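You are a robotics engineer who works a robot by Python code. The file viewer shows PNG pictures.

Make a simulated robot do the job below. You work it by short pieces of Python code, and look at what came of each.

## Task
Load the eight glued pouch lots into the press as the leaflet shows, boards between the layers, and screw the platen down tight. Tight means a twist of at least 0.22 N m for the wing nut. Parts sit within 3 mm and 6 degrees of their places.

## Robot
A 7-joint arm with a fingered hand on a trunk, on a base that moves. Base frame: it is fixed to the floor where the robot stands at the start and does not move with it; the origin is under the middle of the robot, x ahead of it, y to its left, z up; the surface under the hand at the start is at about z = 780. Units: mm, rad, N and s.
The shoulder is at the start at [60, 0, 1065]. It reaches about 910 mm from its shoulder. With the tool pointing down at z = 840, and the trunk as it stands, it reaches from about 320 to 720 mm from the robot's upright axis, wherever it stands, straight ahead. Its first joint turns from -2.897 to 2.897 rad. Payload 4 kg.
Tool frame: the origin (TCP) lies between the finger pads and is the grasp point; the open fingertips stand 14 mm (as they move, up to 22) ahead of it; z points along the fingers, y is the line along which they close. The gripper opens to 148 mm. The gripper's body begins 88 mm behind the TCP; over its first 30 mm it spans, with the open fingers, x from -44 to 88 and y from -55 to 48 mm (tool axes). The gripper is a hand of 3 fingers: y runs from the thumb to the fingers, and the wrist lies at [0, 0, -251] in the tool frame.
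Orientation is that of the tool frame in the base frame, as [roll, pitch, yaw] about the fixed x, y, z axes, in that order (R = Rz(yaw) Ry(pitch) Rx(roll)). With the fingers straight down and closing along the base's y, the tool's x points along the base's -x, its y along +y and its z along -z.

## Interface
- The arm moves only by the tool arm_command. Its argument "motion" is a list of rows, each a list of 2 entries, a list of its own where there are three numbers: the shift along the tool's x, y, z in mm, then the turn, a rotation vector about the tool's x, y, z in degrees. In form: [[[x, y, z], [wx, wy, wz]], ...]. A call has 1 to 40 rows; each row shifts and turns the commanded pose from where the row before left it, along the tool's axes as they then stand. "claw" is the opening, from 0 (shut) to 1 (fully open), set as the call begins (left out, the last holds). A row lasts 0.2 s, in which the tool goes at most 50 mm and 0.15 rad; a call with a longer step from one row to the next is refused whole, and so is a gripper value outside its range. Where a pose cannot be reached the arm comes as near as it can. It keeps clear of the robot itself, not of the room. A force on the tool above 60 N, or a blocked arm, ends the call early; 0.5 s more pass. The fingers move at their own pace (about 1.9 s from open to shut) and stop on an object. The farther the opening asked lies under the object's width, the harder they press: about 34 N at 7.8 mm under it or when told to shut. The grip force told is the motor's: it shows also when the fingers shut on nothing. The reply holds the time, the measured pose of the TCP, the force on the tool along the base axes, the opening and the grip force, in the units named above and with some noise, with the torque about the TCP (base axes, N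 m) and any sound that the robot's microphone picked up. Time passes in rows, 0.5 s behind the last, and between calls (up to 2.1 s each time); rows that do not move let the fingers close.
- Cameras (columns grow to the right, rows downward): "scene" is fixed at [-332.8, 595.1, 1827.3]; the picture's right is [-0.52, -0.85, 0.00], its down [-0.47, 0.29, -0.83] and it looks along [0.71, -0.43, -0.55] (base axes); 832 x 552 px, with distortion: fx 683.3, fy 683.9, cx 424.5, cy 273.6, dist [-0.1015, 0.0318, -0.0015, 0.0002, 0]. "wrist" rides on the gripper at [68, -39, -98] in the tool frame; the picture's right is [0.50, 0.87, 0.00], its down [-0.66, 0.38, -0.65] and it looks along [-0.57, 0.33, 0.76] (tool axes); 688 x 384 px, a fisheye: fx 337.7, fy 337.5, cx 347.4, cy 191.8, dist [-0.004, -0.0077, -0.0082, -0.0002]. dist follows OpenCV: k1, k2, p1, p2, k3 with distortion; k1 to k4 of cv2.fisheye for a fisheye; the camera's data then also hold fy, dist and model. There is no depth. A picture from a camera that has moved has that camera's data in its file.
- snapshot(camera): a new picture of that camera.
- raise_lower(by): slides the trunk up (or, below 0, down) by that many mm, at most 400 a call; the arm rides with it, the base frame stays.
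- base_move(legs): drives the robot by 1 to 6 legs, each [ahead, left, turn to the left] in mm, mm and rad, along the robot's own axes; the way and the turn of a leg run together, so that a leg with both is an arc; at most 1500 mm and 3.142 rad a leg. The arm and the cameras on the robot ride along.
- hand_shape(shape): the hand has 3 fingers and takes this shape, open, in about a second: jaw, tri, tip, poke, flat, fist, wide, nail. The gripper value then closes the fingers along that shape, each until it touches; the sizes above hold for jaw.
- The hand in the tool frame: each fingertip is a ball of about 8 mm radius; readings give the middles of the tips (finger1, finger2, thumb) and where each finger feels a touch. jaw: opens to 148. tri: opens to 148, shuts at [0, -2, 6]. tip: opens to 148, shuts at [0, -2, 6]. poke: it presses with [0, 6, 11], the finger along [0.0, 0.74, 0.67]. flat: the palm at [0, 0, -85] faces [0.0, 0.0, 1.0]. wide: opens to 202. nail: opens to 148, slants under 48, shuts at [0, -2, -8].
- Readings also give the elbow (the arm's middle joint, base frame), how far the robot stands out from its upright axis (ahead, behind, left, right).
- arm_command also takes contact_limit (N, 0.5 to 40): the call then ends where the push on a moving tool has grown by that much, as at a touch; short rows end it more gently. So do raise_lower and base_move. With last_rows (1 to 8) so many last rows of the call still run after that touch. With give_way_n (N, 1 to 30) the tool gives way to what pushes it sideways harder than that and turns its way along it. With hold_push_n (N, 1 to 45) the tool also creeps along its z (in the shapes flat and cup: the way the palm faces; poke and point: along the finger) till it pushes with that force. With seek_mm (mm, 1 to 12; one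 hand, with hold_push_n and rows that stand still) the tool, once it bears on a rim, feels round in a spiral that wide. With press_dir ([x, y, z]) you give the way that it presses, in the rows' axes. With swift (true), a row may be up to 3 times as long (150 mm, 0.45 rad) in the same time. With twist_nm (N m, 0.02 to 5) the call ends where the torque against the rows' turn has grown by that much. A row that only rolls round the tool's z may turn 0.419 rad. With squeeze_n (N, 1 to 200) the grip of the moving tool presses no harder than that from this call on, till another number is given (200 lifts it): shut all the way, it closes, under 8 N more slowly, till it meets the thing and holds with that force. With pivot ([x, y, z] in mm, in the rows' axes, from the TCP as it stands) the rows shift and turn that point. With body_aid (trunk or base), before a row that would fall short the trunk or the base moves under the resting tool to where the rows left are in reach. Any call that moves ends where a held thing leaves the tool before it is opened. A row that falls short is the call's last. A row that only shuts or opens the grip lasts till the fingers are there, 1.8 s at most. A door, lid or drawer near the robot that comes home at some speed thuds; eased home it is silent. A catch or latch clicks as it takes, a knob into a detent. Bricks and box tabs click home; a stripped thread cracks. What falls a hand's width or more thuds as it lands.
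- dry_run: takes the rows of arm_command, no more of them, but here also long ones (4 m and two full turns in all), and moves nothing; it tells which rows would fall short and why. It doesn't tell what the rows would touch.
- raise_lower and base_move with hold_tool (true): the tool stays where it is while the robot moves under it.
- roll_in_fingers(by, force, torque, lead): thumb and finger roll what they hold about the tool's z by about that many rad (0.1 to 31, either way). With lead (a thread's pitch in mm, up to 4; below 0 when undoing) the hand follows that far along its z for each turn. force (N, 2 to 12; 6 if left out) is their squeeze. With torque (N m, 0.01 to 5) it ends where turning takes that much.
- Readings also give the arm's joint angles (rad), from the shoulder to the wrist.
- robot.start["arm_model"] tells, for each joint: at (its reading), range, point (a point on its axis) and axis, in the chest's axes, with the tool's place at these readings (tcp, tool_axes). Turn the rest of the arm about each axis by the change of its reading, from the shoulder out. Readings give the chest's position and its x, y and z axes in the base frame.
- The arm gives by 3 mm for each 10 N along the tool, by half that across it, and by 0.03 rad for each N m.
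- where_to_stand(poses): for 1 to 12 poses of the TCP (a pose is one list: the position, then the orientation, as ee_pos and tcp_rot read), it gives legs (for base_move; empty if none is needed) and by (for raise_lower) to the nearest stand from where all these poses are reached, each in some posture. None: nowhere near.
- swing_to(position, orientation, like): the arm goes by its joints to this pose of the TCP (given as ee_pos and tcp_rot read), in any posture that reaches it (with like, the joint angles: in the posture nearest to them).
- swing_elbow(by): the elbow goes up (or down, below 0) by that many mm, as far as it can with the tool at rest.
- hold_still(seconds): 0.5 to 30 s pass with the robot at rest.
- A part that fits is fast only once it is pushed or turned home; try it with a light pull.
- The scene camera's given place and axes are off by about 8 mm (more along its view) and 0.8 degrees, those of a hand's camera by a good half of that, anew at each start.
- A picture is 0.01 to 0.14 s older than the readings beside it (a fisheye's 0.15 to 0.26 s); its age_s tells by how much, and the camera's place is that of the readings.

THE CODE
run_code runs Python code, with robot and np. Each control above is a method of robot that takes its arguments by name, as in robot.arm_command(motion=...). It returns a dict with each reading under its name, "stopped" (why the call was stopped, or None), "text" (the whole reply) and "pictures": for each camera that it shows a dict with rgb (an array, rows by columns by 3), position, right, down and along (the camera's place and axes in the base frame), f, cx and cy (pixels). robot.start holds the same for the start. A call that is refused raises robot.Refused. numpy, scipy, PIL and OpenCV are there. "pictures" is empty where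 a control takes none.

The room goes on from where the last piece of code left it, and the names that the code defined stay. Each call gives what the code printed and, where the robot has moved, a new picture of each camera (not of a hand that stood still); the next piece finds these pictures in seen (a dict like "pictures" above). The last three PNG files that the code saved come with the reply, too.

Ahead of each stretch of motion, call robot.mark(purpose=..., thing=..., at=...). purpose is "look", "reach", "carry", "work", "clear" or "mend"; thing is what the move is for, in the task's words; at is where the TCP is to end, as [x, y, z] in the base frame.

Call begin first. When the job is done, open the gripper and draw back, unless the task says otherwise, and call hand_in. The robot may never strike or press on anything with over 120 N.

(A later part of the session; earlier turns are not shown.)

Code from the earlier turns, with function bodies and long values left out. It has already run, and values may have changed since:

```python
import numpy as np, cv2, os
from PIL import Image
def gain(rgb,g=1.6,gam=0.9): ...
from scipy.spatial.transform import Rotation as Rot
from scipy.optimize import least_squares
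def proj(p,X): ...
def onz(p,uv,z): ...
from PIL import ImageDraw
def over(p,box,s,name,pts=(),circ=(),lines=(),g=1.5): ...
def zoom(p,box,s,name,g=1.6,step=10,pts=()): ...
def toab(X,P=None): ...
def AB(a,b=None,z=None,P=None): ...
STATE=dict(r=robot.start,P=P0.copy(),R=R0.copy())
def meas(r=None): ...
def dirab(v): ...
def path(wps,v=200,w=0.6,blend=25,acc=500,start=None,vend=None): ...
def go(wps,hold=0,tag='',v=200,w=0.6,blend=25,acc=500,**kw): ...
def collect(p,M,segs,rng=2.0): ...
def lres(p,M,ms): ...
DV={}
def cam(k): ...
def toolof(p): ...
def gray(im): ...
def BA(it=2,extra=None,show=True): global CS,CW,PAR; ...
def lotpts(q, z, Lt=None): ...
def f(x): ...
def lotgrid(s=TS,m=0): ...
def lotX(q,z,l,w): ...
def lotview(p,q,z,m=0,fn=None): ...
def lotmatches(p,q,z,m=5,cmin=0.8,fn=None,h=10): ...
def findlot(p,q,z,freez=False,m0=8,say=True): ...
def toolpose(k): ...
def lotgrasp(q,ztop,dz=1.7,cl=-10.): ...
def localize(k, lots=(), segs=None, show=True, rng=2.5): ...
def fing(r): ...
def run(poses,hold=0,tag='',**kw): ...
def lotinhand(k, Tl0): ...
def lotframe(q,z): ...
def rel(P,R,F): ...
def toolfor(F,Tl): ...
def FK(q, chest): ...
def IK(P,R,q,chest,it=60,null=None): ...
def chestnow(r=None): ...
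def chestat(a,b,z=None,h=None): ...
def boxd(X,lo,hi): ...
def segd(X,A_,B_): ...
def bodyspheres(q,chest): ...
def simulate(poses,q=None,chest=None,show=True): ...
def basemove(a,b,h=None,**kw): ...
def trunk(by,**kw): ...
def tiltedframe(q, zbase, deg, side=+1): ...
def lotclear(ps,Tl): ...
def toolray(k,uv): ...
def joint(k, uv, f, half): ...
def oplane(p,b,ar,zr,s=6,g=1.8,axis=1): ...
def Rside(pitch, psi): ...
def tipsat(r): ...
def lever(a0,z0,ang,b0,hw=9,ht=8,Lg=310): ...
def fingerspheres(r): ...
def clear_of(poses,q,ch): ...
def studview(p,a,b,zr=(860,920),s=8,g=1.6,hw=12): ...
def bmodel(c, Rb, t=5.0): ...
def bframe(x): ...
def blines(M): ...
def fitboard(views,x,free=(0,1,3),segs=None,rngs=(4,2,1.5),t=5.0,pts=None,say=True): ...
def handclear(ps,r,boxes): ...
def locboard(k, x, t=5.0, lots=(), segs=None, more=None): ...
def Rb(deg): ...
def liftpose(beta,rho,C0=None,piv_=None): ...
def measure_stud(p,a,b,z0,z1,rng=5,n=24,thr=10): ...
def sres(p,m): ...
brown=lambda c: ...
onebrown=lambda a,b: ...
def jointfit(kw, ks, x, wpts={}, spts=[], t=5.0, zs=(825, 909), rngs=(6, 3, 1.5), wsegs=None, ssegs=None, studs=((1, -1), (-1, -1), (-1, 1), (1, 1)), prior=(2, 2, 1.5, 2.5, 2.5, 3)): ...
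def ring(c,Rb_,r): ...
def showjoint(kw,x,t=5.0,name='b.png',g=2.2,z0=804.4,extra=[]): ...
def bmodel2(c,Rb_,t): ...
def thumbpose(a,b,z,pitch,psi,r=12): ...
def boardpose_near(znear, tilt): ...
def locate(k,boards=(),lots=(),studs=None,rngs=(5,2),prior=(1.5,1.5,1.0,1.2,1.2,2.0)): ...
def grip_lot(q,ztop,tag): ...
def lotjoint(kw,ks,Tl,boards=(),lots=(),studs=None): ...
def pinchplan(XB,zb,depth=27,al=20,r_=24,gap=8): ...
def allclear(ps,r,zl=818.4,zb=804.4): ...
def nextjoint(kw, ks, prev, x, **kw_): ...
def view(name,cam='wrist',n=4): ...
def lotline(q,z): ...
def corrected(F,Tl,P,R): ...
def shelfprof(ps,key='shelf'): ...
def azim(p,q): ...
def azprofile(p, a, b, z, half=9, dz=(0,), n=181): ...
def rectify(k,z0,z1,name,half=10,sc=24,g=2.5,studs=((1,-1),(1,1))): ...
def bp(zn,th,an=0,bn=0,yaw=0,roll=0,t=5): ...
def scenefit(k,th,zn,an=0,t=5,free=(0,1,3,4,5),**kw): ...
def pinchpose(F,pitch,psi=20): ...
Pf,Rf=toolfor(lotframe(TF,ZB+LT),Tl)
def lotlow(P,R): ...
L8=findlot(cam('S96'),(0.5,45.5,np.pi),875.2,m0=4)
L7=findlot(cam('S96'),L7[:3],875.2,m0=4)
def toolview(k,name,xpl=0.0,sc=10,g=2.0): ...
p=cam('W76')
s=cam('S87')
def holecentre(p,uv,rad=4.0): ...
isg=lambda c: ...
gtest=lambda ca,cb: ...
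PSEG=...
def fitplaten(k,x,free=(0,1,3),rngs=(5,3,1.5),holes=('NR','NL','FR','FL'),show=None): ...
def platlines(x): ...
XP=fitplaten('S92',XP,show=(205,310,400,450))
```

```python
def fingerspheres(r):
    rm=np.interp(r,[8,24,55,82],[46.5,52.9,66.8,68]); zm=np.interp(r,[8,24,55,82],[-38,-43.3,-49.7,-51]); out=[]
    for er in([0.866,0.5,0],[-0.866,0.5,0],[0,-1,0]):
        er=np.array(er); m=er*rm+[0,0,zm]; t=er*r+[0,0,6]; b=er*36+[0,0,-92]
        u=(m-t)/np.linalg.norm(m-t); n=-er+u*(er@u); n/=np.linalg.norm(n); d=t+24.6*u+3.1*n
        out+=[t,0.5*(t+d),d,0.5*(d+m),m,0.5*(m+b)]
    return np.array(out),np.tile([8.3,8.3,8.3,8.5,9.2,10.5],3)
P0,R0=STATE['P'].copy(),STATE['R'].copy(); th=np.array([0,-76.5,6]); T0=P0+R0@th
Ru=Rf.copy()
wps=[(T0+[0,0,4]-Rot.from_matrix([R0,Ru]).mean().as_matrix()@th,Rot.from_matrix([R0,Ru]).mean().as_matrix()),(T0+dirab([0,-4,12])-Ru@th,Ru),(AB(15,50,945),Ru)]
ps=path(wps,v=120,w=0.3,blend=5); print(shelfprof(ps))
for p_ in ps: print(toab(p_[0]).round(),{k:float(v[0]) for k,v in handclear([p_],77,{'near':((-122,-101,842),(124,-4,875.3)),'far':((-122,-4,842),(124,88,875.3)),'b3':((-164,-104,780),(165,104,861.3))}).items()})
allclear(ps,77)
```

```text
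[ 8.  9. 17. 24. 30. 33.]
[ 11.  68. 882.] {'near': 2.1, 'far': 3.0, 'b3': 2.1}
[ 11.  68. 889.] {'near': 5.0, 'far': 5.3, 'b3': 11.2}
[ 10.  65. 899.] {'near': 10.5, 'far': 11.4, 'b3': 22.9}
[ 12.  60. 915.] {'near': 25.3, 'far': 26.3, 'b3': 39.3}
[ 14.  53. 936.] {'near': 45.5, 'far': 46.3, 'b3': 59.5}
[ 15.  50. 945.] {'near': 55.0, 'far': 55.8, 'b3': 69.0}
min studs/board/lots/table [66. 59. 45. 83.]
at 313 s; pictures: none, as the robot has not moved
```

```python
robot.mark(purpose='clear',thing='eighth pouch lot',at=list(wps[-1][0]))
r=run(ps)
robot.mark(purpose='reach',thing='left end of the platen',at=list(AB(140,224,815)))
r=basemove(31,-398)
view('S97','scene')
L8=findlot(cam('S97'),L8[:3],875.2,m0=4); L7=findlot(cam('S97'),L7[:3],875.2,m0=4)
PSI=15; RP=32.0
def platenpose(depth,z=789.0,pitch=-26,r_=RP):
    R=Rside(pitch,PSI); return AB(XP[0]+164-depth,XP[1]-2,z)-R@np.array([0,-r_,6.]),R
Pk,Rk=platenpose(45); Pa,_=platenpose(-24); Pa=Pa+dirab([0,-8,0]); print(toab(Pa),toab(Pk))
BP={'layer':((-121,-101,842),(125,101,875.3)),'b3':((-164,-104,780),(165,104,861.3)),'platen':((-144,121,800),(184,328,818.4)),'wall':((-600,329,700),(600,400,1500)),'table':((-600,-18,700),(600,400,780))}
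t=toab(STATE['P'])
wps=[(AB(t[0]+25,150,935),Rside(-70,45)),(Pa+dirab([0,-5,60]),Rside(-36,20)),(Pa+dirab([0,0,25]),Rk),(Pa+[0,0,4],Rk)]
ps=path(wps,v=170,w=0.62,blend=12); simulate(ps); allclear(ps,32)
print(handclear(ps,32,BP)); print(handclear([(Pk,Rk)],32,BP)); print(shelfprof(ps,'lever'),shelfprof(ps,'sealer'))
```

```text
t 314.2 stop None | abz [ 15.39  50.53 947.5 ] err [0.41 0.51 2.5 ] [-0.05  0.03 -0.04] | F [-0.9, 0.9, 0.0] T [-0.01, 0.03, 0.0] | w 139.4 0.1
    tips [[67.4, 39.3, 5.5], [-66.6, 38.6, 5.2], [0.0, -76.5, 6.2]] []
base t 315.9 stop None | abz [184.45  25.13 946.4 ] err [-69.09 156.71   1.4 ] [-0.16  0.01 -0.04] | F [-0.2, 0.8, 0.9] T [-0.03, -0.03, 0.01] | w 139.4 0.0
   robot (array([  31.26, -397.11]), np.float64(-0.26254468465348824)) [431.0, 318.0, 347.0, 322.0]
lot a,b [ 0.39 45.22] deg 180.16 z 875.2 n 63 res 0.06
lot a,b [  0.29 -46.69] deg -0.35 z 875.2 n 66 res 0.05
[199.56 216.58 820.39] [130.56 224.58 820.39]
ik err 0.1 limit gap 0.36 {'wall': (54, 15, 29), 'table': (35, 15, 29), 'lever': (-16, 10, 21)} q [-1.26  1.33 -1.17  0.7  -0.    1.63  1.67] elbow [ 272. -133.  937.]
min studs/board/lots/table [ 21.  87. 102.   4.]
{'layer': (np.float64(63.9), 0, 6), 'b3': (np.float64(67.2), 15, 10), 'platen': (np.float64(9.4), 15, 6), 'wall': (np.float64(53.6), 15, 18), 'table': (np.float64(4.1), 15, 16)}
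{'layer': (np.float64(62.7), 0, 10), 'b3': (np.float64(57.0), 0, 10), 'platen': (np.float64(-0.5), 0, 14), 'wall': (np.float64(45.6), 0, 18), 'table': (np.float64(0.1), 0, 16)}
[ 86.  76.  64.  49.  34.  20.   9.  -6. -13. -14. -16.  -7.  18.  33.  48.  53.] [265. 254. 244. 234. 224. 216. 211. 202. 195. 192. 194. 168. 137.  98.  74.  70.]
at 316 s; pictures: scene, wrist
```

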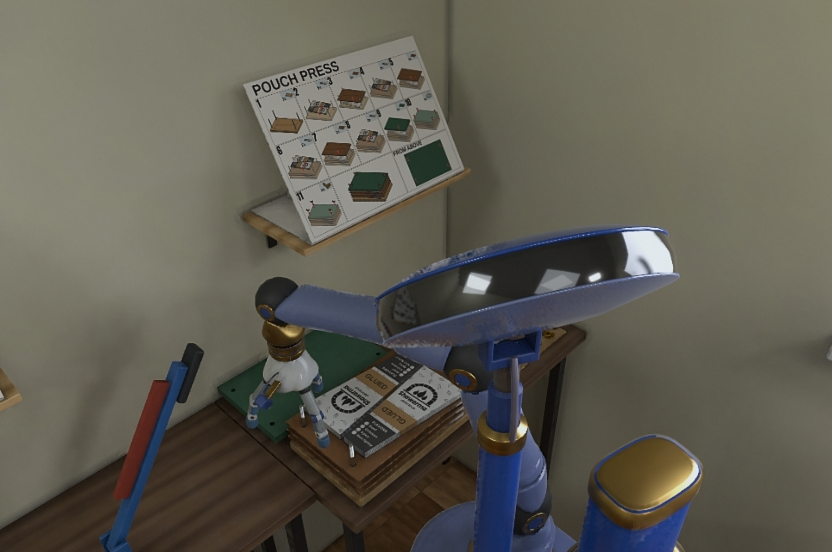

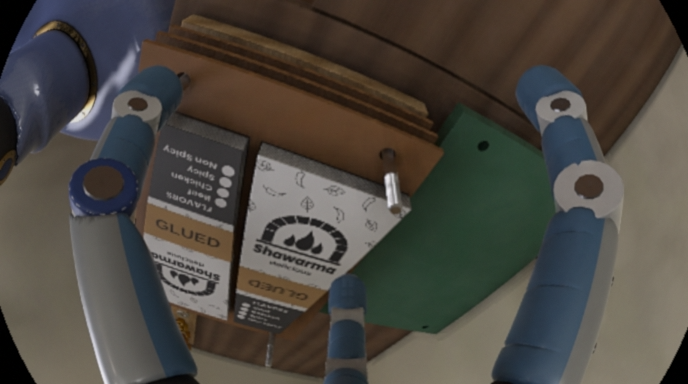

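```python
view('W97')
wps=[(AB(180,140,935),Rside(-88,55)),(AB(140,212,868),Rside(-72,25)),(Pa+dirab([-45,8,47]),Rside(-38,PSI)),(Pa+dirab([-3,0,40]),Rk),(Pa+dirab([0,0,20]),Rk),(Pa+[0,0,5],Rk)]
ps=path(wps,v=170,w=0.62,blend=10); simulate(ps); allclear(ps,32); allclear(ps[:5],60)
print(handclear(ps,32,BP)); print(shelfprof(ps,'lever'),shelfprof(ps,'shelf'),len(ps))
```

```text
ik err 0.1 limit gap 0.35 {'wall': (46, 14, 29), 'table': (36, 18, 29), 'lever': (41, 14, 20)} q [-1.27  1.37 -1.29  0.7   0.11  1.64  1.62] elbow [ 275. -135.  929.]
min studs/board/lots/table [16. 88. 94.  5.]
min studs/board/lots/table [ 23. 121. 107. 139.]
{'layer': (np.float64(54.7), 3, 6), 'b3': (np.float64(52.3), 6, 12), 'platen': (np.float64(8.2), 15, 12), 'wall': (np.float64(46.5), 14, 18), 'table': (np.float64(5.1), 18, 16)}
[89. 84. 82. 92. 95. 92. 87. 83. 83. 83. 71. 59. 48. 41. 41. 49. 41. 49. 53.] [115. 104.  94.  88.  87.  90.  96. 103. 113. 125. 151. 179. 207. 228. 243. 268. 300. 324. 333.] 19
at 316 s; pictures: none, as the robot has not moved
```

```python
r=run(ps,hold=3,claw=0.324)
view('W98'); view('S98','scene'); DV['W98']=np.zeros(6)
bat=[[AB(110,121,780),AB(110,121,800),AB(110,328,800),AB(110,328,780),AB(110,121,780)]]
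over(cam('W98'),(0,0,688,384),2.3,'a.png',lines=platlines(XP)+bat+[[AB(197,0,780),AB(197,330,780)]],g=3.2)
```

```text
t 321.0 stop None | abz [199.82 216.23 824.  ] err [-0.41  0.16 -1.39] [0.15 0.02 0.27] | F [0.3, 0.0, 0.2] T [0.0, -0.02, -0.03] | w 47.6 0.1
    tips [[28.0, 15.4, 6.0], [-28.4, 16.8, 5.8], [-0.2, -32.9, 5.3]] ['mean force: [-0.06, -0.19, 0.01]']
at 321 s; pictures: scene, wrist, a.png
```

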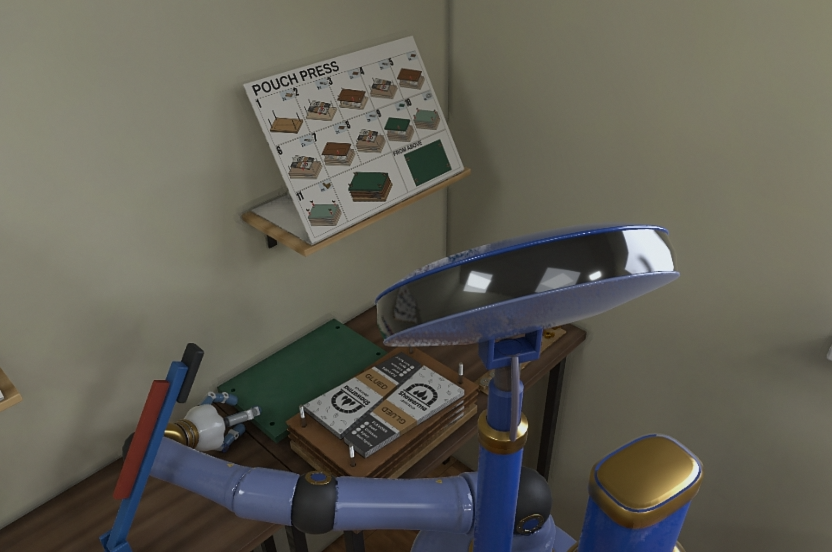

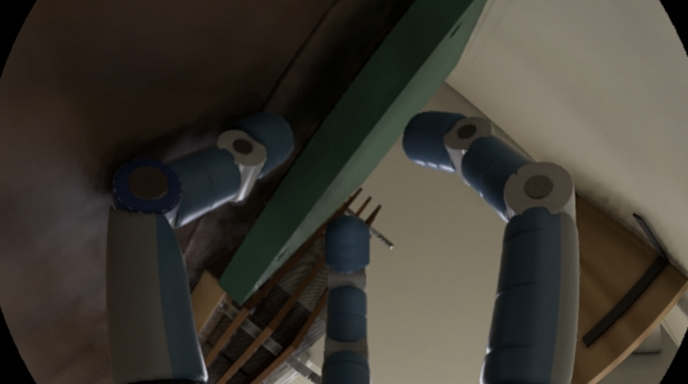

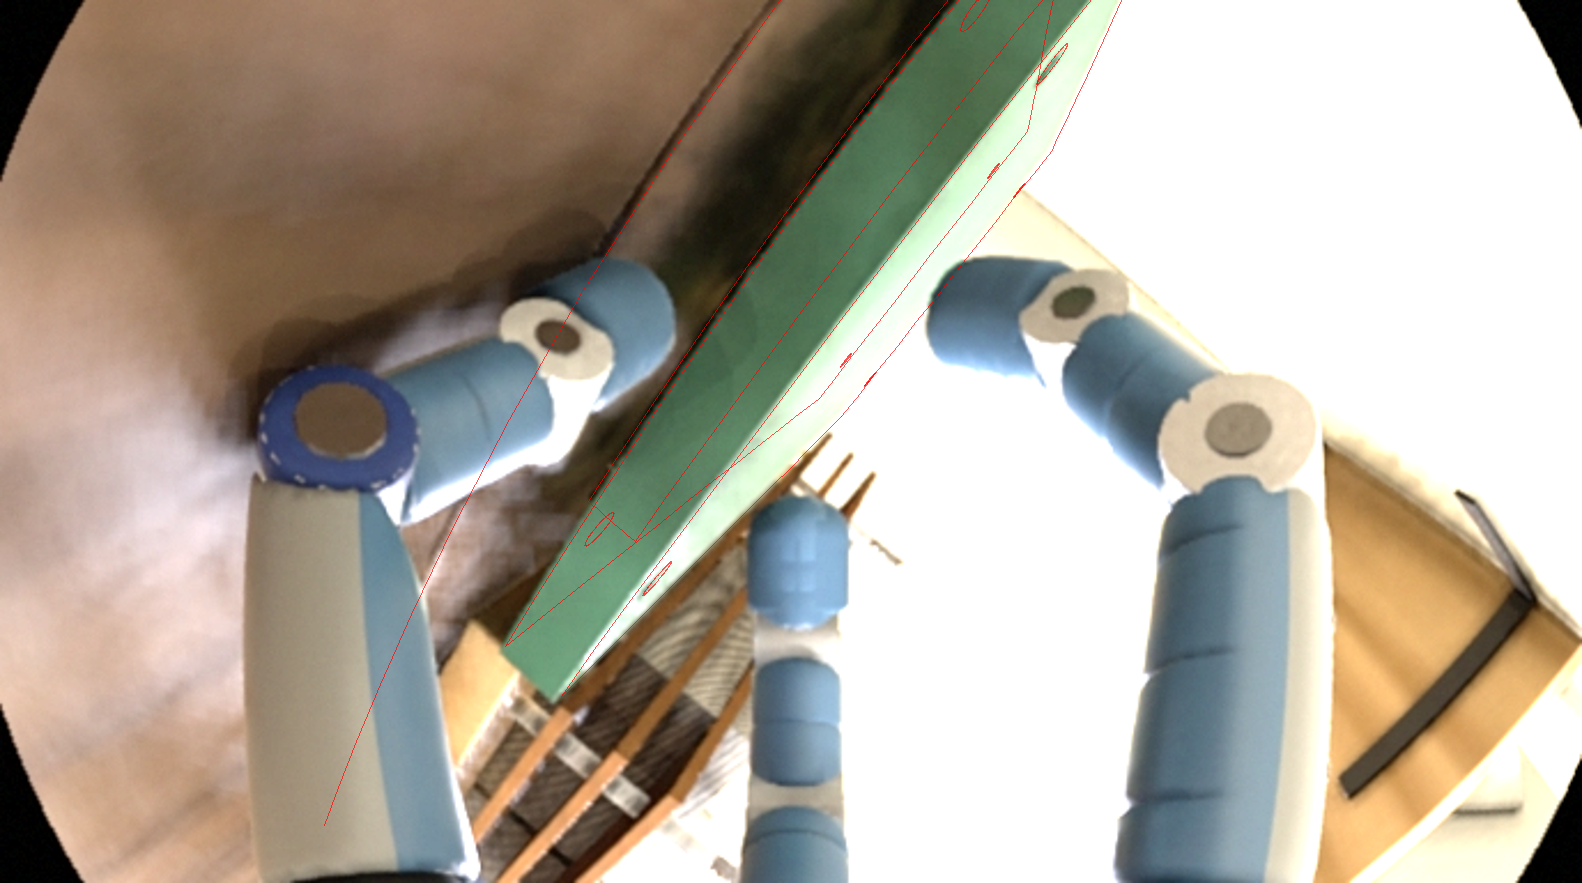

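```python
dz=1.9
wps=[(Pa+dirab([-10,1,dz]),Rk),(Pk+[0,0,dz],Rk)]
r=go(wps,v=25,acc=150,blend=3,hold=2,contact_limit=3)
print(r['text'])
view('W99'); view('S99','scene'); xs=fitplaten('S99',XP)
```

```text
t 322.4 stop stopped in row 5: the force on the tool changed by as much as was asked; the commanded pose now lies on the row's line, as far along as the tool got | abz [188.08 218.17 822.7 ] err [-21.5   53.74   0.41] [ 0.43 -0.01  0.21] | F [1.1, -0.3, 3.3] T [0.1, 0.04, -0.03] | w 48.2 0.0
    tips [[28.0, 15.4, 6.0], [-28.4, 16.8, 5.8], [-0.2, -32.9, 5.3]] ['touch: [-, -, [0.1, -67.6, -39.5]]', "stopped in row 5: the force on the tool changed by as much as was asked; the commanded pose now lies on the row's line, as far along as the tool got"]
clock: 322.4
ee_pos: [708.9, 401.1, 822.7]
tcp_rot: [2.031, -0.004, 0.535]
wrist_force: [1.1, -0.3, 3.3]
wrist_torque: [0.1, 0.04, -0.03]
width: 48.2
gripper_force: 0.0
shape: jaw
fingertips: [[28.0, 15.4, 6.0], [-28.4, 16.8, 5.8], [-0.2, -32.9, 5.3]]
touch: [-, -, [0.1, -67.6, -39.5]]
joint angles: [-1.302, 1.332, -1.25, 0.799, 0.068, 1.564, 1.634]
elbow: [336.7, 391.7, 938.7]
joints allow a turn about the tool's z of: [1.571, -4.887]
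trunk travel left (down, up): [-305.0, 285.0]
robot x, y, heading: [157.8, 85.7, 0.007]
stands out: [601.0, 318.0, 569.0, 322.0]
chest position: [158.0, 83.8, 870.7]
chest axes: [[1.0, 0.007, 0.0], [-0.007, 1.0, -0.0002], [-0.0001, 0.0002, 1.0]]
stopped in row 5: the force on the tool changed by as much as was asked; the commanded pose now lies on the row's line, as far along as the tool got
platen [ 19.69 224.33 818.4   -0.05   0.     0.  ] [('cFL', 'cFR', 45, np.float64(0.04)), ('cFR', 'cNR', 15, np.float64(0.16)), ('uNL', 'uFL', 11, np.float64(0.19)), ('cNL', 'cFL', 4, np.float64(0.18)), ('cNL', 'cNR', 2, np.float64(-0.51))] {'NL': array([-0.04, -0.07]), 'FR': array([-0.13,  0.04])}
at 322 s; pictures: scene, wrist
```

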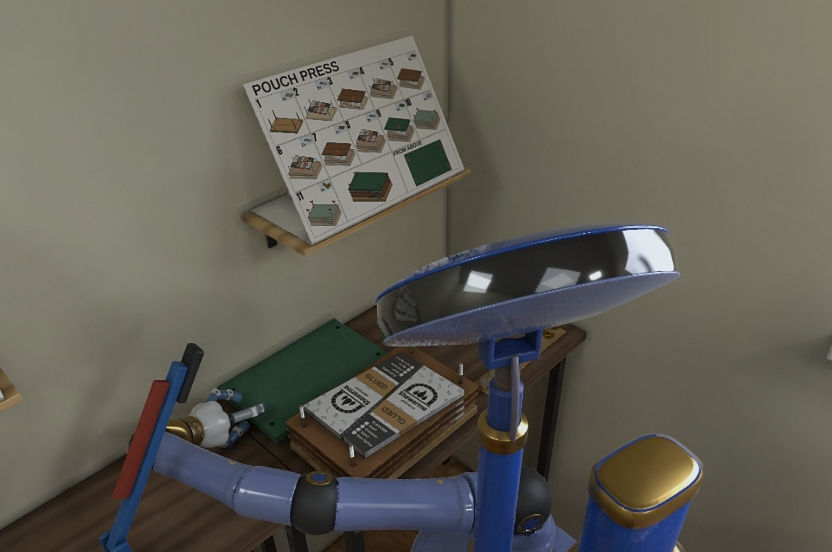

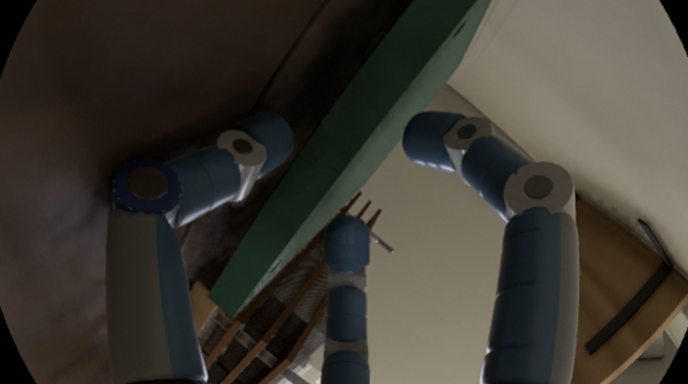

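```python
def fingerspheres(r):
    rm=np.interp(r,[8,24,55,82],[46.5,52.9,66.8,68]); zm=np.interp(r,[8,24,55,82],[-38,-43.3,-49.7,-51]); out=[]
    for er in([0.866,0.5,0],[-0.866,0.5,0],[0,-1,0]):
        er=np.array(er); m=er*rm+[0,0,zm]; t=er*r+[0,0,6]; b=er*36+[0,0,-92]
        u=(m-t)/np.linalg.norm(m-t); n=-er+u*(er@u); n/=np.linalg.norm(n); d=t+24.6*u+3.1*n
        out+=[t,0.5*(t+d),d,0.5*(d+m),m,0.5*(m+b)]
    return np.array(out),np.tile([8.5,8.7,9.2,9.5,12,12],3)
tipv=np.array([0,-32.9,5.5]); print(toab(STATE['P']+STATE['R']@tipv))
def tippose(a,b,z,pitch,v=tipv): R=Rside(pitch,PSI); return AB(a,b,z)-R@v,R
wps=[tippose(192,217,790.2,-29.5),tippose(168,219.5,790.0,-29.5)]
ps=path(wps,v=22,w=0.12,acc=150,blend=2); print(handclear(ps,32.9,BP))
r=run(ps,hold=2,contact_limit=3.5)
print(toab(meas(r)[0]+meas(r)[1]@tipv))
```

```text
[197.46 215.75 790.78]
{'layer': (np.float64(68.2), 7, 10), 'b3': (np.float64(52.7), 6, 10), 'platen': (np.float64(-1.0), 6, 13), 'wall': (np.float64(47.6), 7, 18), 'table': (np.float64(0.7), 0, 16)}
 t 324.6 stop None | abz [157.51 222.17 820.4 ] err [-0.41  0.44 -0.94] [-0.55  0.41 -0.25] | F [0.5, -0.2, -0.3] T [-0.02, 0.04, 0.01] | w 48.5 0.0
    tips [[28.0, 15.4, 6.0], [-28.4, 16.8, 5.8], [-0.2, -32.9, 5.3]] ['mean force: [-0.15, -0.22, 0.11]']
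[168.32 218.97 789.01]
at 325 s; pictures: scene, wrist
```

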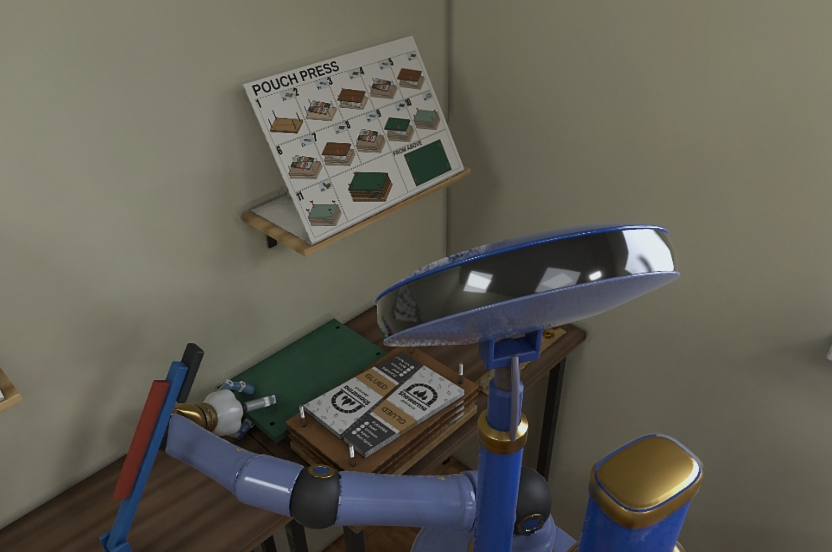

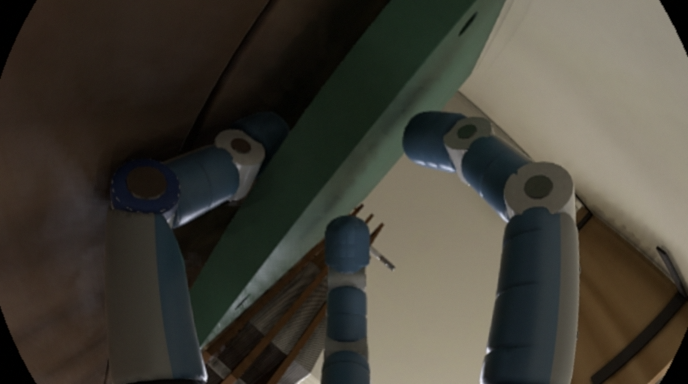

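```python
robot.mark(purpose='reach',thing='left end of the platen',at=list(tippose(140,222,799.5,-20)[0]))
wps=[tippose(167.5,219.5,794,-27),tippose(166,220,800,-20)]
ps=path(wps,v=30,w=0.22,acc=150,blend=2); print(handclear(ps,32.9,BP)['table'])
r=run(ps,hold=2)
print(r['mean force'],toab(meas(r)[0]+meas(r)[1]@tipv))
view('S100','scene'); xs=fitplaten('S100',XP+[0,0,3.5,0,1.6,0],free=(0,1,3))
```

```text
(np.float64(2.8), 4, 16)
 t 326.3 stop None | abz [160.32 221.39 831.9 ] err [-0.23  0.14 -0.9 ] [-0.13  0.12 -0.25] | F [0.4, -0.5, -3.5] T [-0.04, -0.01, -0.03] | w 47.8 0.0
    tips [[28.0, 15.4, 6.0], [-28.4, 16.8, 5.8], [-0.1, -32.5, 5.3]] ['mean force: [-0.33, 0.06, -3.88]', 'touch: [-, -, [0.3, -27.3, 1.9]]']
[-0.33, 0.06, -3.88] [166.15 219.76 799.1 ]
platen [ 21.31 223.18 821.9   -0.51   1.6    0.  ] [('cFL', 'cFR', 42, np.float64(0.02)), ('cFR', 'cNR', 15, np.float64(1.14)), ('uNL', 'uFL', 16, np.float64(-0.01)), ('cNL', 'cFL', 11, np.float64(0.15)), ('cNL', 'cNR', 2, np.float64(-0.48))] {'NL': array([ 0.01, -0.17]), 'FR': array([-1.  ,  0.64])}
at 326 s; pictures: scene, wrist
```

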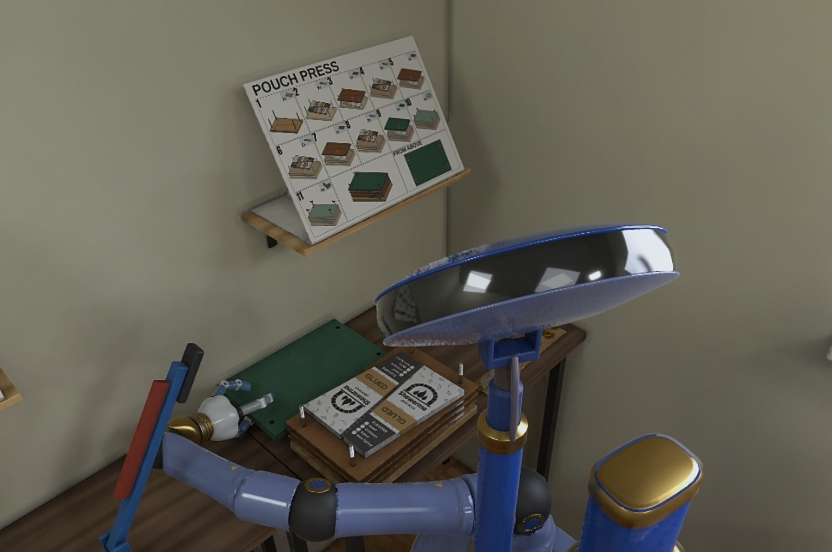

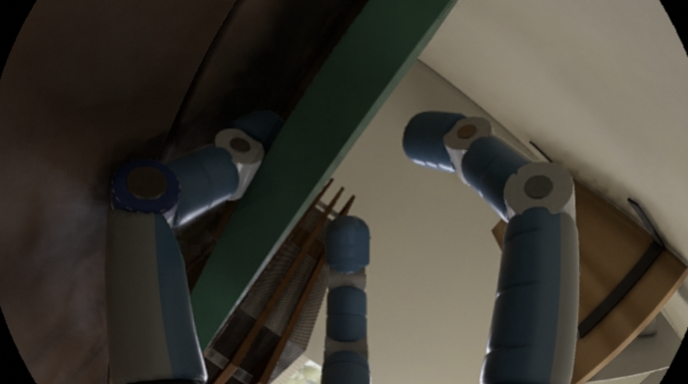

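```python
wps=[tippose(150,221.5,800,-20)]
r=go(wps,v=40,acc=200,blend=2,hold=1)
print(toab(meas(r)[0]+meas(r)[1]@tipv))
view('S101','scene'); xs=fitplaten('S101',XP+[0,0,3,0,1.4,0],free=(0,1,3,4),rngs=(8,5,3,1.5),show=(205,300,410,450))
```

```text
t 327.6 stop None | abz [144.09 222.31 831.3 ] err [-0.73 -0.24 -1.5 ] [-0.08  0.15 -0.25] | F [-0.3, 1.7, -3.2] T [0.01, 0.0, 0.01] | w 47.1 0.1
    tips [[28.0, 15.4, 6.0], [-28.4, 16.8, 5.8], [-0.5, -31.4, 5.6]] ['touch: [-, -, [-0.2, -26.3, 2.8]]']
[149.95 220.66 798.5 ]
platen [  5.51 224.58 821.4    0.17   1.18   0.  ] [('cFL', 'cFR', 41, np.float64(0.01)), ('cFR', 'cNR', 16, np.float64(0.05)), ('uNL', 'uFL', 15, np.float64(0.01)), ('cNL', 'cFL', 10, np.float64(0.07))] {'NL': array([-0.27,  0.03]), 'FR': array([ 0.02, -0.22])}
at 328 s; pictures: scene, wrist, a.png
```

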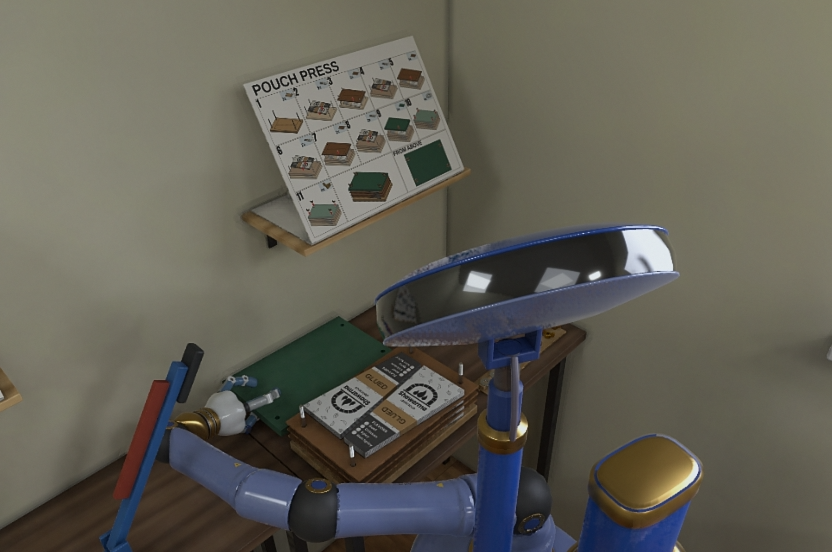

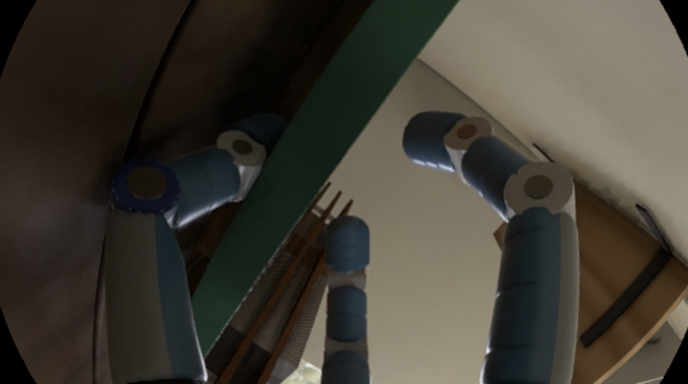

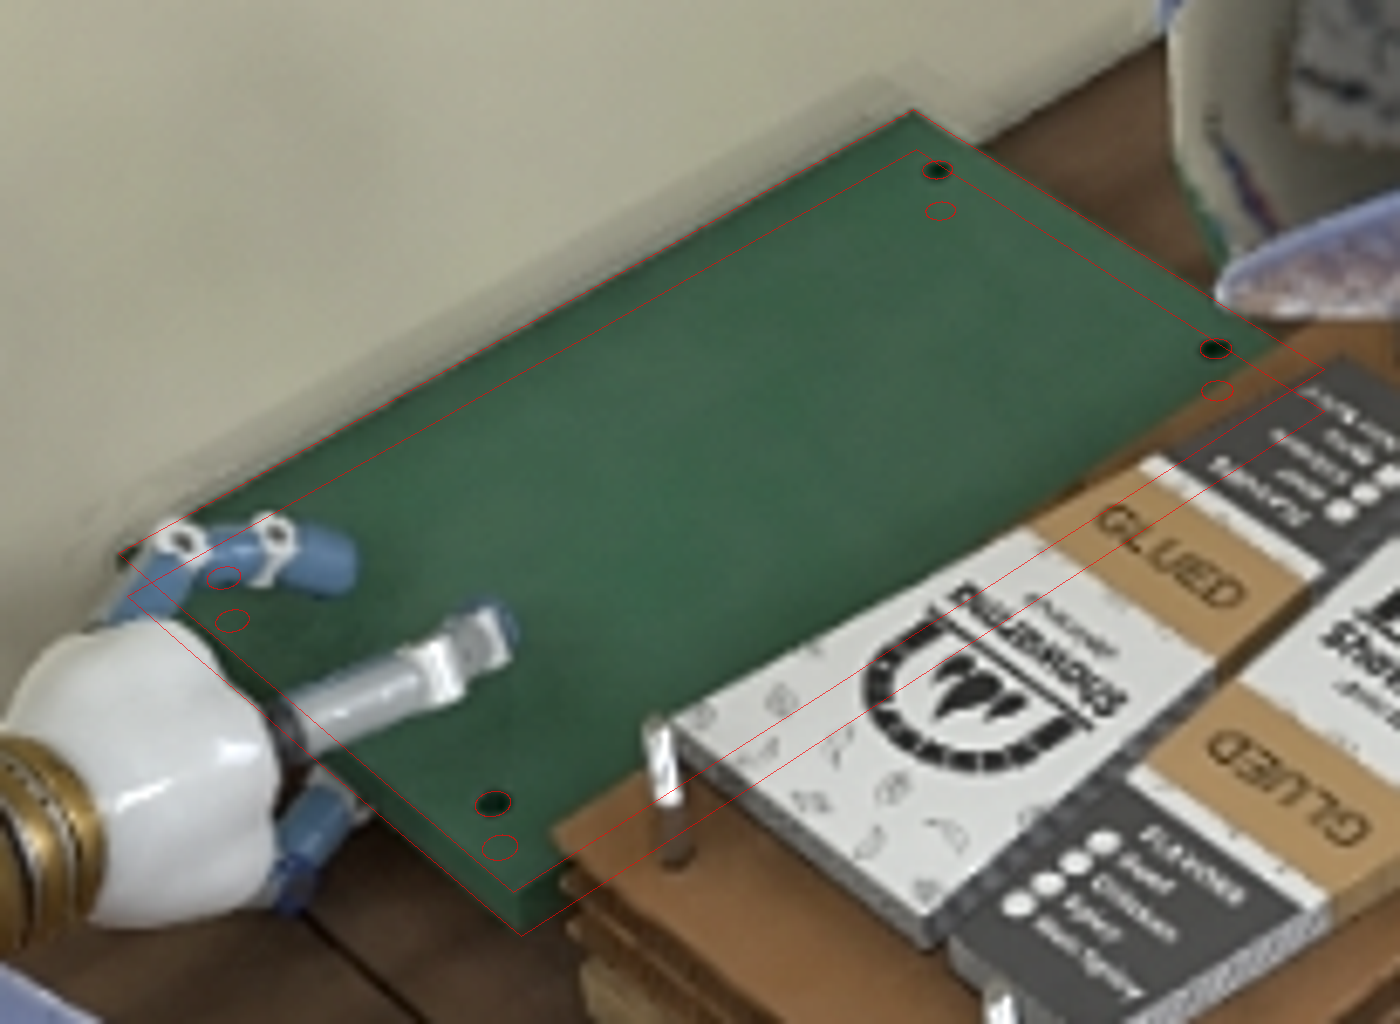

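```python
robot.mark(purpose='mend',thing='platen: back onto its battens',at=list(tippose(168,220,789.5,-29.3)[0]))
wps=[tippose(167,220,800,-21),tippose(168,220,794,-27),tippose(169,220,789.8,-29.3)]
ps=path(wps,v=35,w=0.22,acc=200,blend=3); print(handclear(ps,32.9,BP)['table'])
r=run(ps,hold=2)
print(r['mean force'],toab(meas(r)[0]+meas(r)[1]@tipv))
view('S102','scene'); XP=fitplaten('S102',[22,224.4,818.4,0,0,0],free=(0,1,3),rngs=(6,3,1.5))
```

```text
(np.float64(1.1), 6, 12)
 t 329.8 stop None | abz [157.01 221.73 820.1 ] err [-0.87 -1.35 -1.08] [-0.7  -0.08  0.04] | F [0.1, 0.0, -0.8] T [-0.01, 0.0, 0.04] | w 47.9 0.1
    tips [[28.0, 15.4, 6.0], [-28.4, 16.8, 5.8], [-0.1, -30.6, 5.1]] ['mean force: [-0.17, -0.27, -0.55]']
[-0.17, -0.27, -0.55] [167.55 218.73 788.59]
platen [  6.03 225.02 818.4    0.21   0.     0.  ] [('cFL', 'cFR', 42, np.float64(0.06)), ('cFR', 'cNR', 17, np.float64(0.19)), ('uNL', 'uFL', 13, np.float64(0.16)), ('cNL', 'cFL', 6, np.float64(0.2))] {'NL': array([-0.15, -0.04]), 'FR': array([-0.05, -0.12])}
at 330 s; pictures: scene, wrist
```

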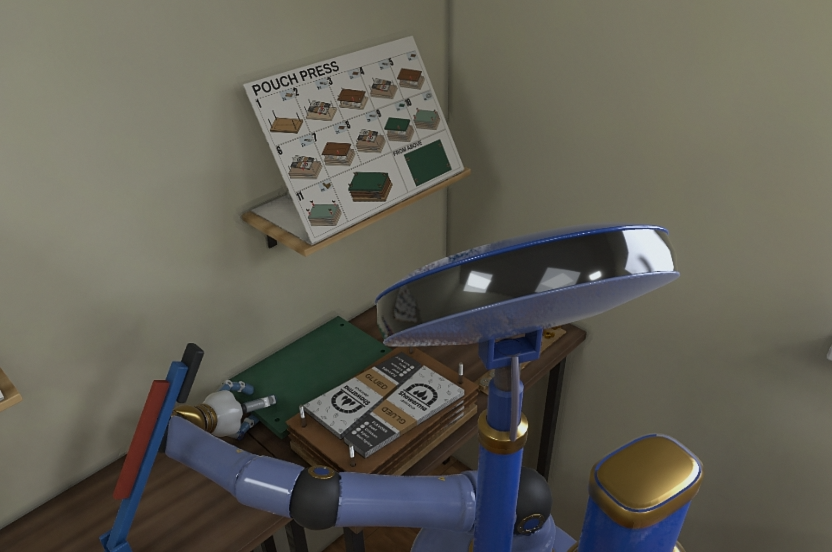

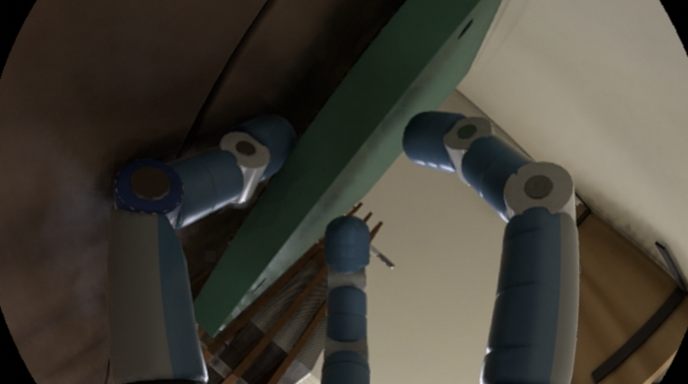

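```python
P0,R0=STATE['P'].copy(),STATE['R'].copy()
robot.mark(purpose='reach',thing='left end of the platen',at=list(P0+dirab([-42,4,-1])))
pd=list(R0.T@np.array([0,0,-1.]))
ps=[(P0,R0)]*2+[(P0+dirab([-42,4,0])*k/10,R0) for k in range(1,11)]+[(P0+dirab([-42,4,0]),R0)]*2
r=run(ps,hold_push_n=2.0,press_dir=pd)
print(r['text']); print(toab(meas(r)[0]+meas(r)[1]@np.array(r['fingertips'][2])))
view('S103','scene'); XP=fitplaten('S103',XP,free=(0,1,3,4),rngs=(8,5,3,1.5),show=(205,300,410,450))
```

```text
t 332.7 stop None | abz [116.05 226.18 820.7 ] err [-0.71 -0.23 -0.48] [-0.3   0.15 -0.02] | F [-0.6, 0.7, 1.2] T [0.13, 0.06, 0.0] | w 48.5 0.1
    tips [[28.0, 15.4, 6.0], [-28.4, 16.8, 5.8], [-0.3, -31.8, 6.4]] ['mean force: [-0.22, 0.29, 1.49]', 'touch: [-, -, [0.1, -66.9, -38.8]]']
clock: 332.7
ee_pos: [735.8, 333.8, 820.7]
tcp_rot: [2.079, 0.005, 0.531]
wrist_force: [-0.6, 0.7, 1.2]
mean force: [-0.22, 0.29, 1.49]
wrist_torque: [0.13, 0.06, 0.0]
width: 48.5
gripper_force: 0.1
shape: jaw
fingertips: [[28.0, 15.4, 6.0], [-28.4, 16.8, 5.8], [-0.3, -31.8, 6.4]]
touch: [-, -, [0.1, -66.9, -38.8]]
joint angles: [-1.316, 1.246, -1.239, 1.08, 0.049, 1.337, 1.578]
elbow: [332.2, 388.8, 963.5]
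joints allow a turn about the tool's z of: [1.745, -5.061]
trunk travel left (down, up): [-305.0, 285.0]
robot x, y, heading: [157.8, 85.7, 0.007]
stands out: [629.0, 318.0, 500.0, 322.0]
chest position: [158.0, 83.9, 870.7]
chest axes: [[1.0, 0.0071, 0.0], [-0.0071, 1.0, -0.0002], [0.0, 0.0002, 1.0]]
[125.48 223.18 789.81]
platen [  5.97 225.15 818.4    0.28  -0.2    0.  ] [('cFL', 'cFR', 36, np.float64(0.01)), ('cFR', 'cNR', 17, np.float64(-0.0)), ('uNL', 'uFL', 8, np.float64(0.08)), ('cNL', 'cFL', 5, np.float64(0.09))] {'NL': array([-0.25,  0.03]), 'FR': array([-0.01, -0.31])}
at 333 s; pictures: scene, wrist, a.png
```

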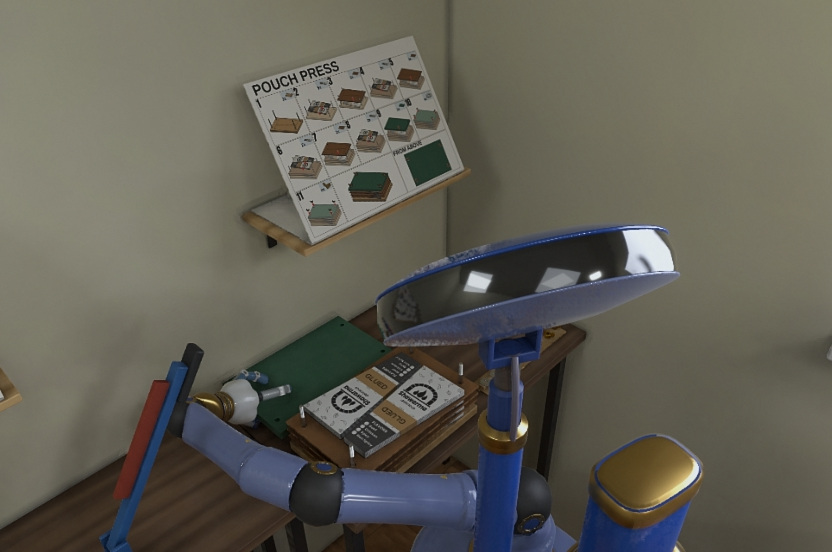

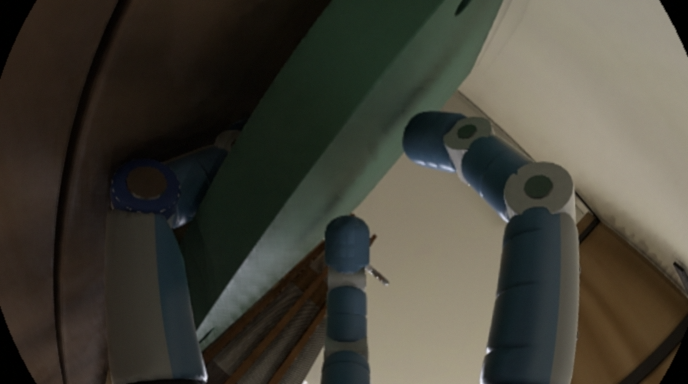

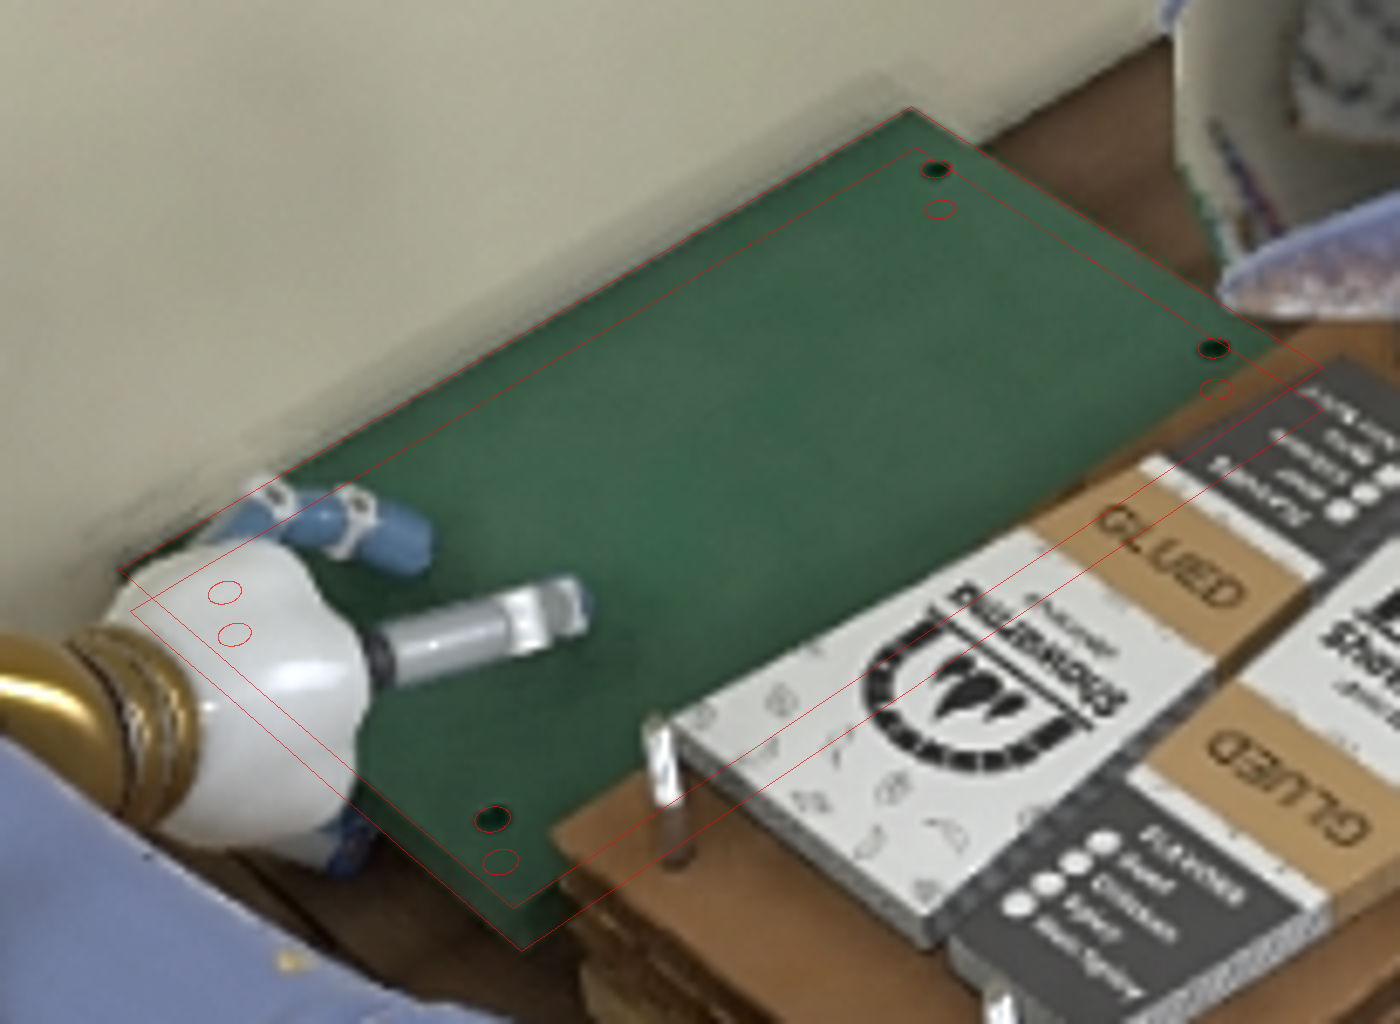

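```python
XP=fitplaten('S103',[6,225.1,818.4,0.25,0,0],free=(0,1,3))
P0,R0=STATE['P'].copy(),STATE['R'].copy()
r=run([(P0+dirab([-1.8,0.8,0.3]),R0),(P0+dirab([-3,1.5,0.6]),R0)])
r=run([],hold=5,claw=0.0,squeeze_n=14)
print(r['text'])
view('S104','scene'); view('W104'); XPb=fitplaten('S104',XP,free=(0,1,3,4))
tp=np.array(r['fingertips']); P,R=meas(r); print(toab(P+tp@R.T))
```

```text
platen [  6.01 225.04 818.4    0.22   0.     0.  ] [('cFL', 'cFR', 36, np.float64(0.07)), ('cFR', 'cNR', 17, np.float64(0.19)), ('uNL', 'uFL', 8, np.float64(0.19)), ('cNL', 'cFL', 5, np.float64(0.22))] {'NL': array([-0.2 , -0.09]), 'FR': array([-0.04, -0.13])}
 t 333.7 stop None | abz [112.76 228.69 819.  ] err [ 1.06 -0.01 -2.3 ] [-0.02 -0.08 -0.06] | F [-0.2, 0.6, 0.7] T [0.05, 0.06, 0.0] | w 46.3 0.0
    tips [[28.0, 15.4, 6.0], [-28.4, 16.8, 5.8], [-0.3, -32.2, 7.4]] ['touch: [-, -, [-0.3, -65.1, -38.6]]']
 t 336.0 stop None | abz [113.28 229.05 822.5 ] err [1.26 0.59 1.2 ] [-0.84 -0.49 -0.17] | F [-0.4, 0.5, 6.2] T [-0.29, -0.17, -0.01] | w 20.8 11.2
    tips [[8.3, 9.4, 9.1], [-9.0, 8.9, 7.3], [0.4, -32.2, 5.8]] ['mean force: [0.04, 0.23, 2.92]', 'touch: [[10.3, 4.5, 18.3], [-9.3, 5.2, 18.7], [0.0, -37.1, -21.2]]']
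clock: 336.0
ee_pos: [739.3, 331.9, 822.5]
tcp_rot: [2.062, 0.005, 0.528]
wrist_force: [-0.4, 0.5, 6.2]
mean force: [0.04, 0.23, 2.92]
wrist_torque: [-0.29, -0.17, -0.01]
width: 20.8
gripper_force: 11.2
shape: jaw
fingertips: [[8.3, 9.4, 9.1], [-9.0, 8.9, 7.3], [0.4, -32.2, 5.8]]
touch: [[10.3, 4.5, 18.3], [-9.3, 5.2, 18.7], [0.0, -37.1, -21.2]]
joint angles: [-1.316, 1.251, -1.243, 1.08, 0.042, 1.332, 1.58]
elbow: [332.1, 387.3, 964.5]
joints allow a turn about the tool's z of: [1.745, -5.061]
trunk travel left (down, up): [-305.0, 285.0]
robot x, y, heading: [157.8, 85.7, 0.007]
stands out: [614.0, 318.0, 498.0, 322.0]
chest position: [157.7, 83.8, 870.7]
chest axes: [[1.0, 0.0072, 0.0004], [-0.0072, 1.0, -0.0001], [-0.0004, 0.0001, 1.0]]
platen [  5.94 225.13 818.4    0.31  -0.21   0.  ] [('cFL', 'cFR', 42, np.float64(0.01)), ('cFR', 'cNR', 18, np.float64(0.0)), ('uNL', 'uFL', 8, np.float64(0.09)), ('cNL', 'cFL', 5, np.float64(0.06))] {'NL': array([-0.32,  0.03]), 'FR': array([-0.02, -0.33])}
[[103.37 240.27 826.45]
 [100.71 223.08 826.95]
 [123.09 226.71 791.37]]
at 336 s; pictures: scene, wrist
```

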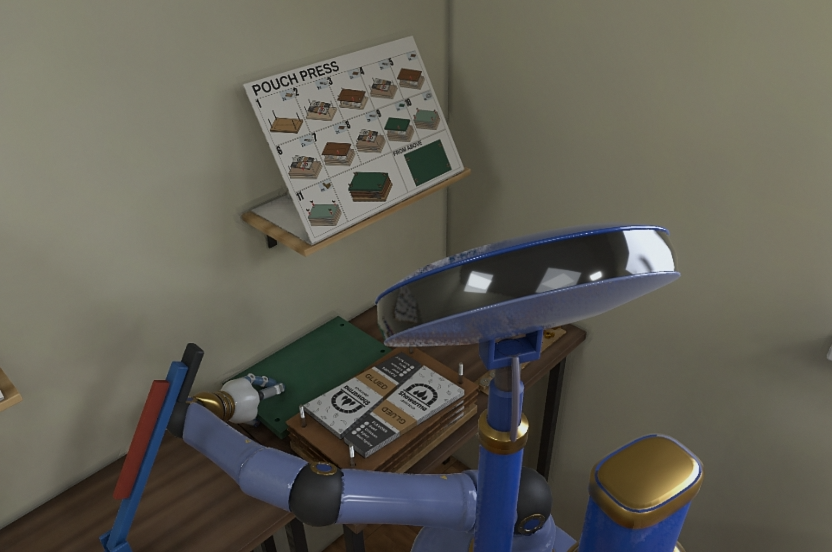

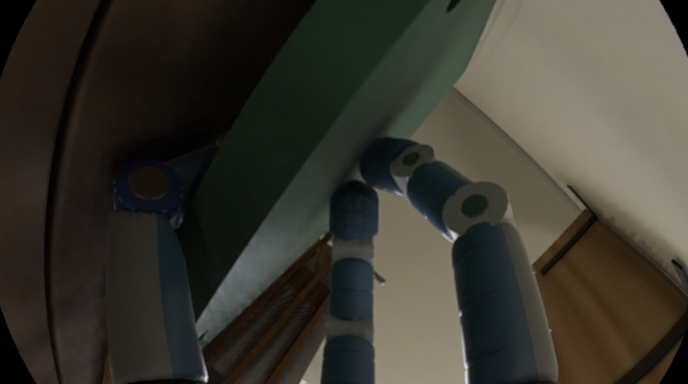

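```python
PC=np.array([0,-11.6,7.0]); Pm_,Rm_=meas(STATE['r'])
C0=STATE['P']+STATE['R']@PC+[0,0,1.0]; piv=AB(-101,225,800); print(toab(C0),PSI)
wps=[liftpose(b_,r_,C0,piv) for b_,r_ in[(1.5,-28),(4,-20),(7.5,-8),(11.5,5),(15.5,17)]]
for w_ in wps: print(toab(w_[0]),np.degrees(np.arcsin(w_[1][2,2])).round(1))
ps=path(wps,v=60,w=0.3,blend=6,acc=200); simulate(ps); print(shelfprof(ps,'table'),shelfprof(ps,'lever'))
BP['batten']=((86,121,780),(110,328,800))
def thumbclear(ps,r,boxes):
    S_,rad=fingerspheres(r); S_,rad=S_[12:],rad[12:]
    return {k:[round(float((boxd(toab(P+S_@R.T),lo,hi)-rad).min()),1) for P,R in ps] for k,(lo,hi) in boxes.items()}
print(thumbclear(ps,31,{k:BP[k] for k in('table','batten')}))
```

```text
[112.58 227.73 808.76] 15
[112.63 227.54 827.89] -29.4
[113.03 227.06 837.07] -23.9
[113.07 226.36 849.59] -15.2
[111.92 225.67 863.43] -6.1
[109.44 225.12 876.84] 2.0
ik err 0.1 limit gap 0.56 {'wall': (39, 10, 29), 'table': (39, 8, 29)} q [-1.37  1.5  -1.43  1.06 -0.18  1.38  1.73] elbow [ 298. -157.  890.]
[43. 45. 44. 43. 42. 41. 40. 40. 39. 39. 39.] [ 94.  95.  95.  96.  97. 100. 103. 107. 111. 117. 119.]
{'table': [7.1, 10.6, 12.2, 13.5, 14.8, 16.5, 18.4, 20.5, 23.1, 25.9, 27.4], 'batten': [3.8, 2.8, 3.6, 5.8, 9.2, 13.4, 18.2, 22.6, 26.5, 29.8, 30.9]}
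at 336 s; pictures: none, as the robot has not moved
```

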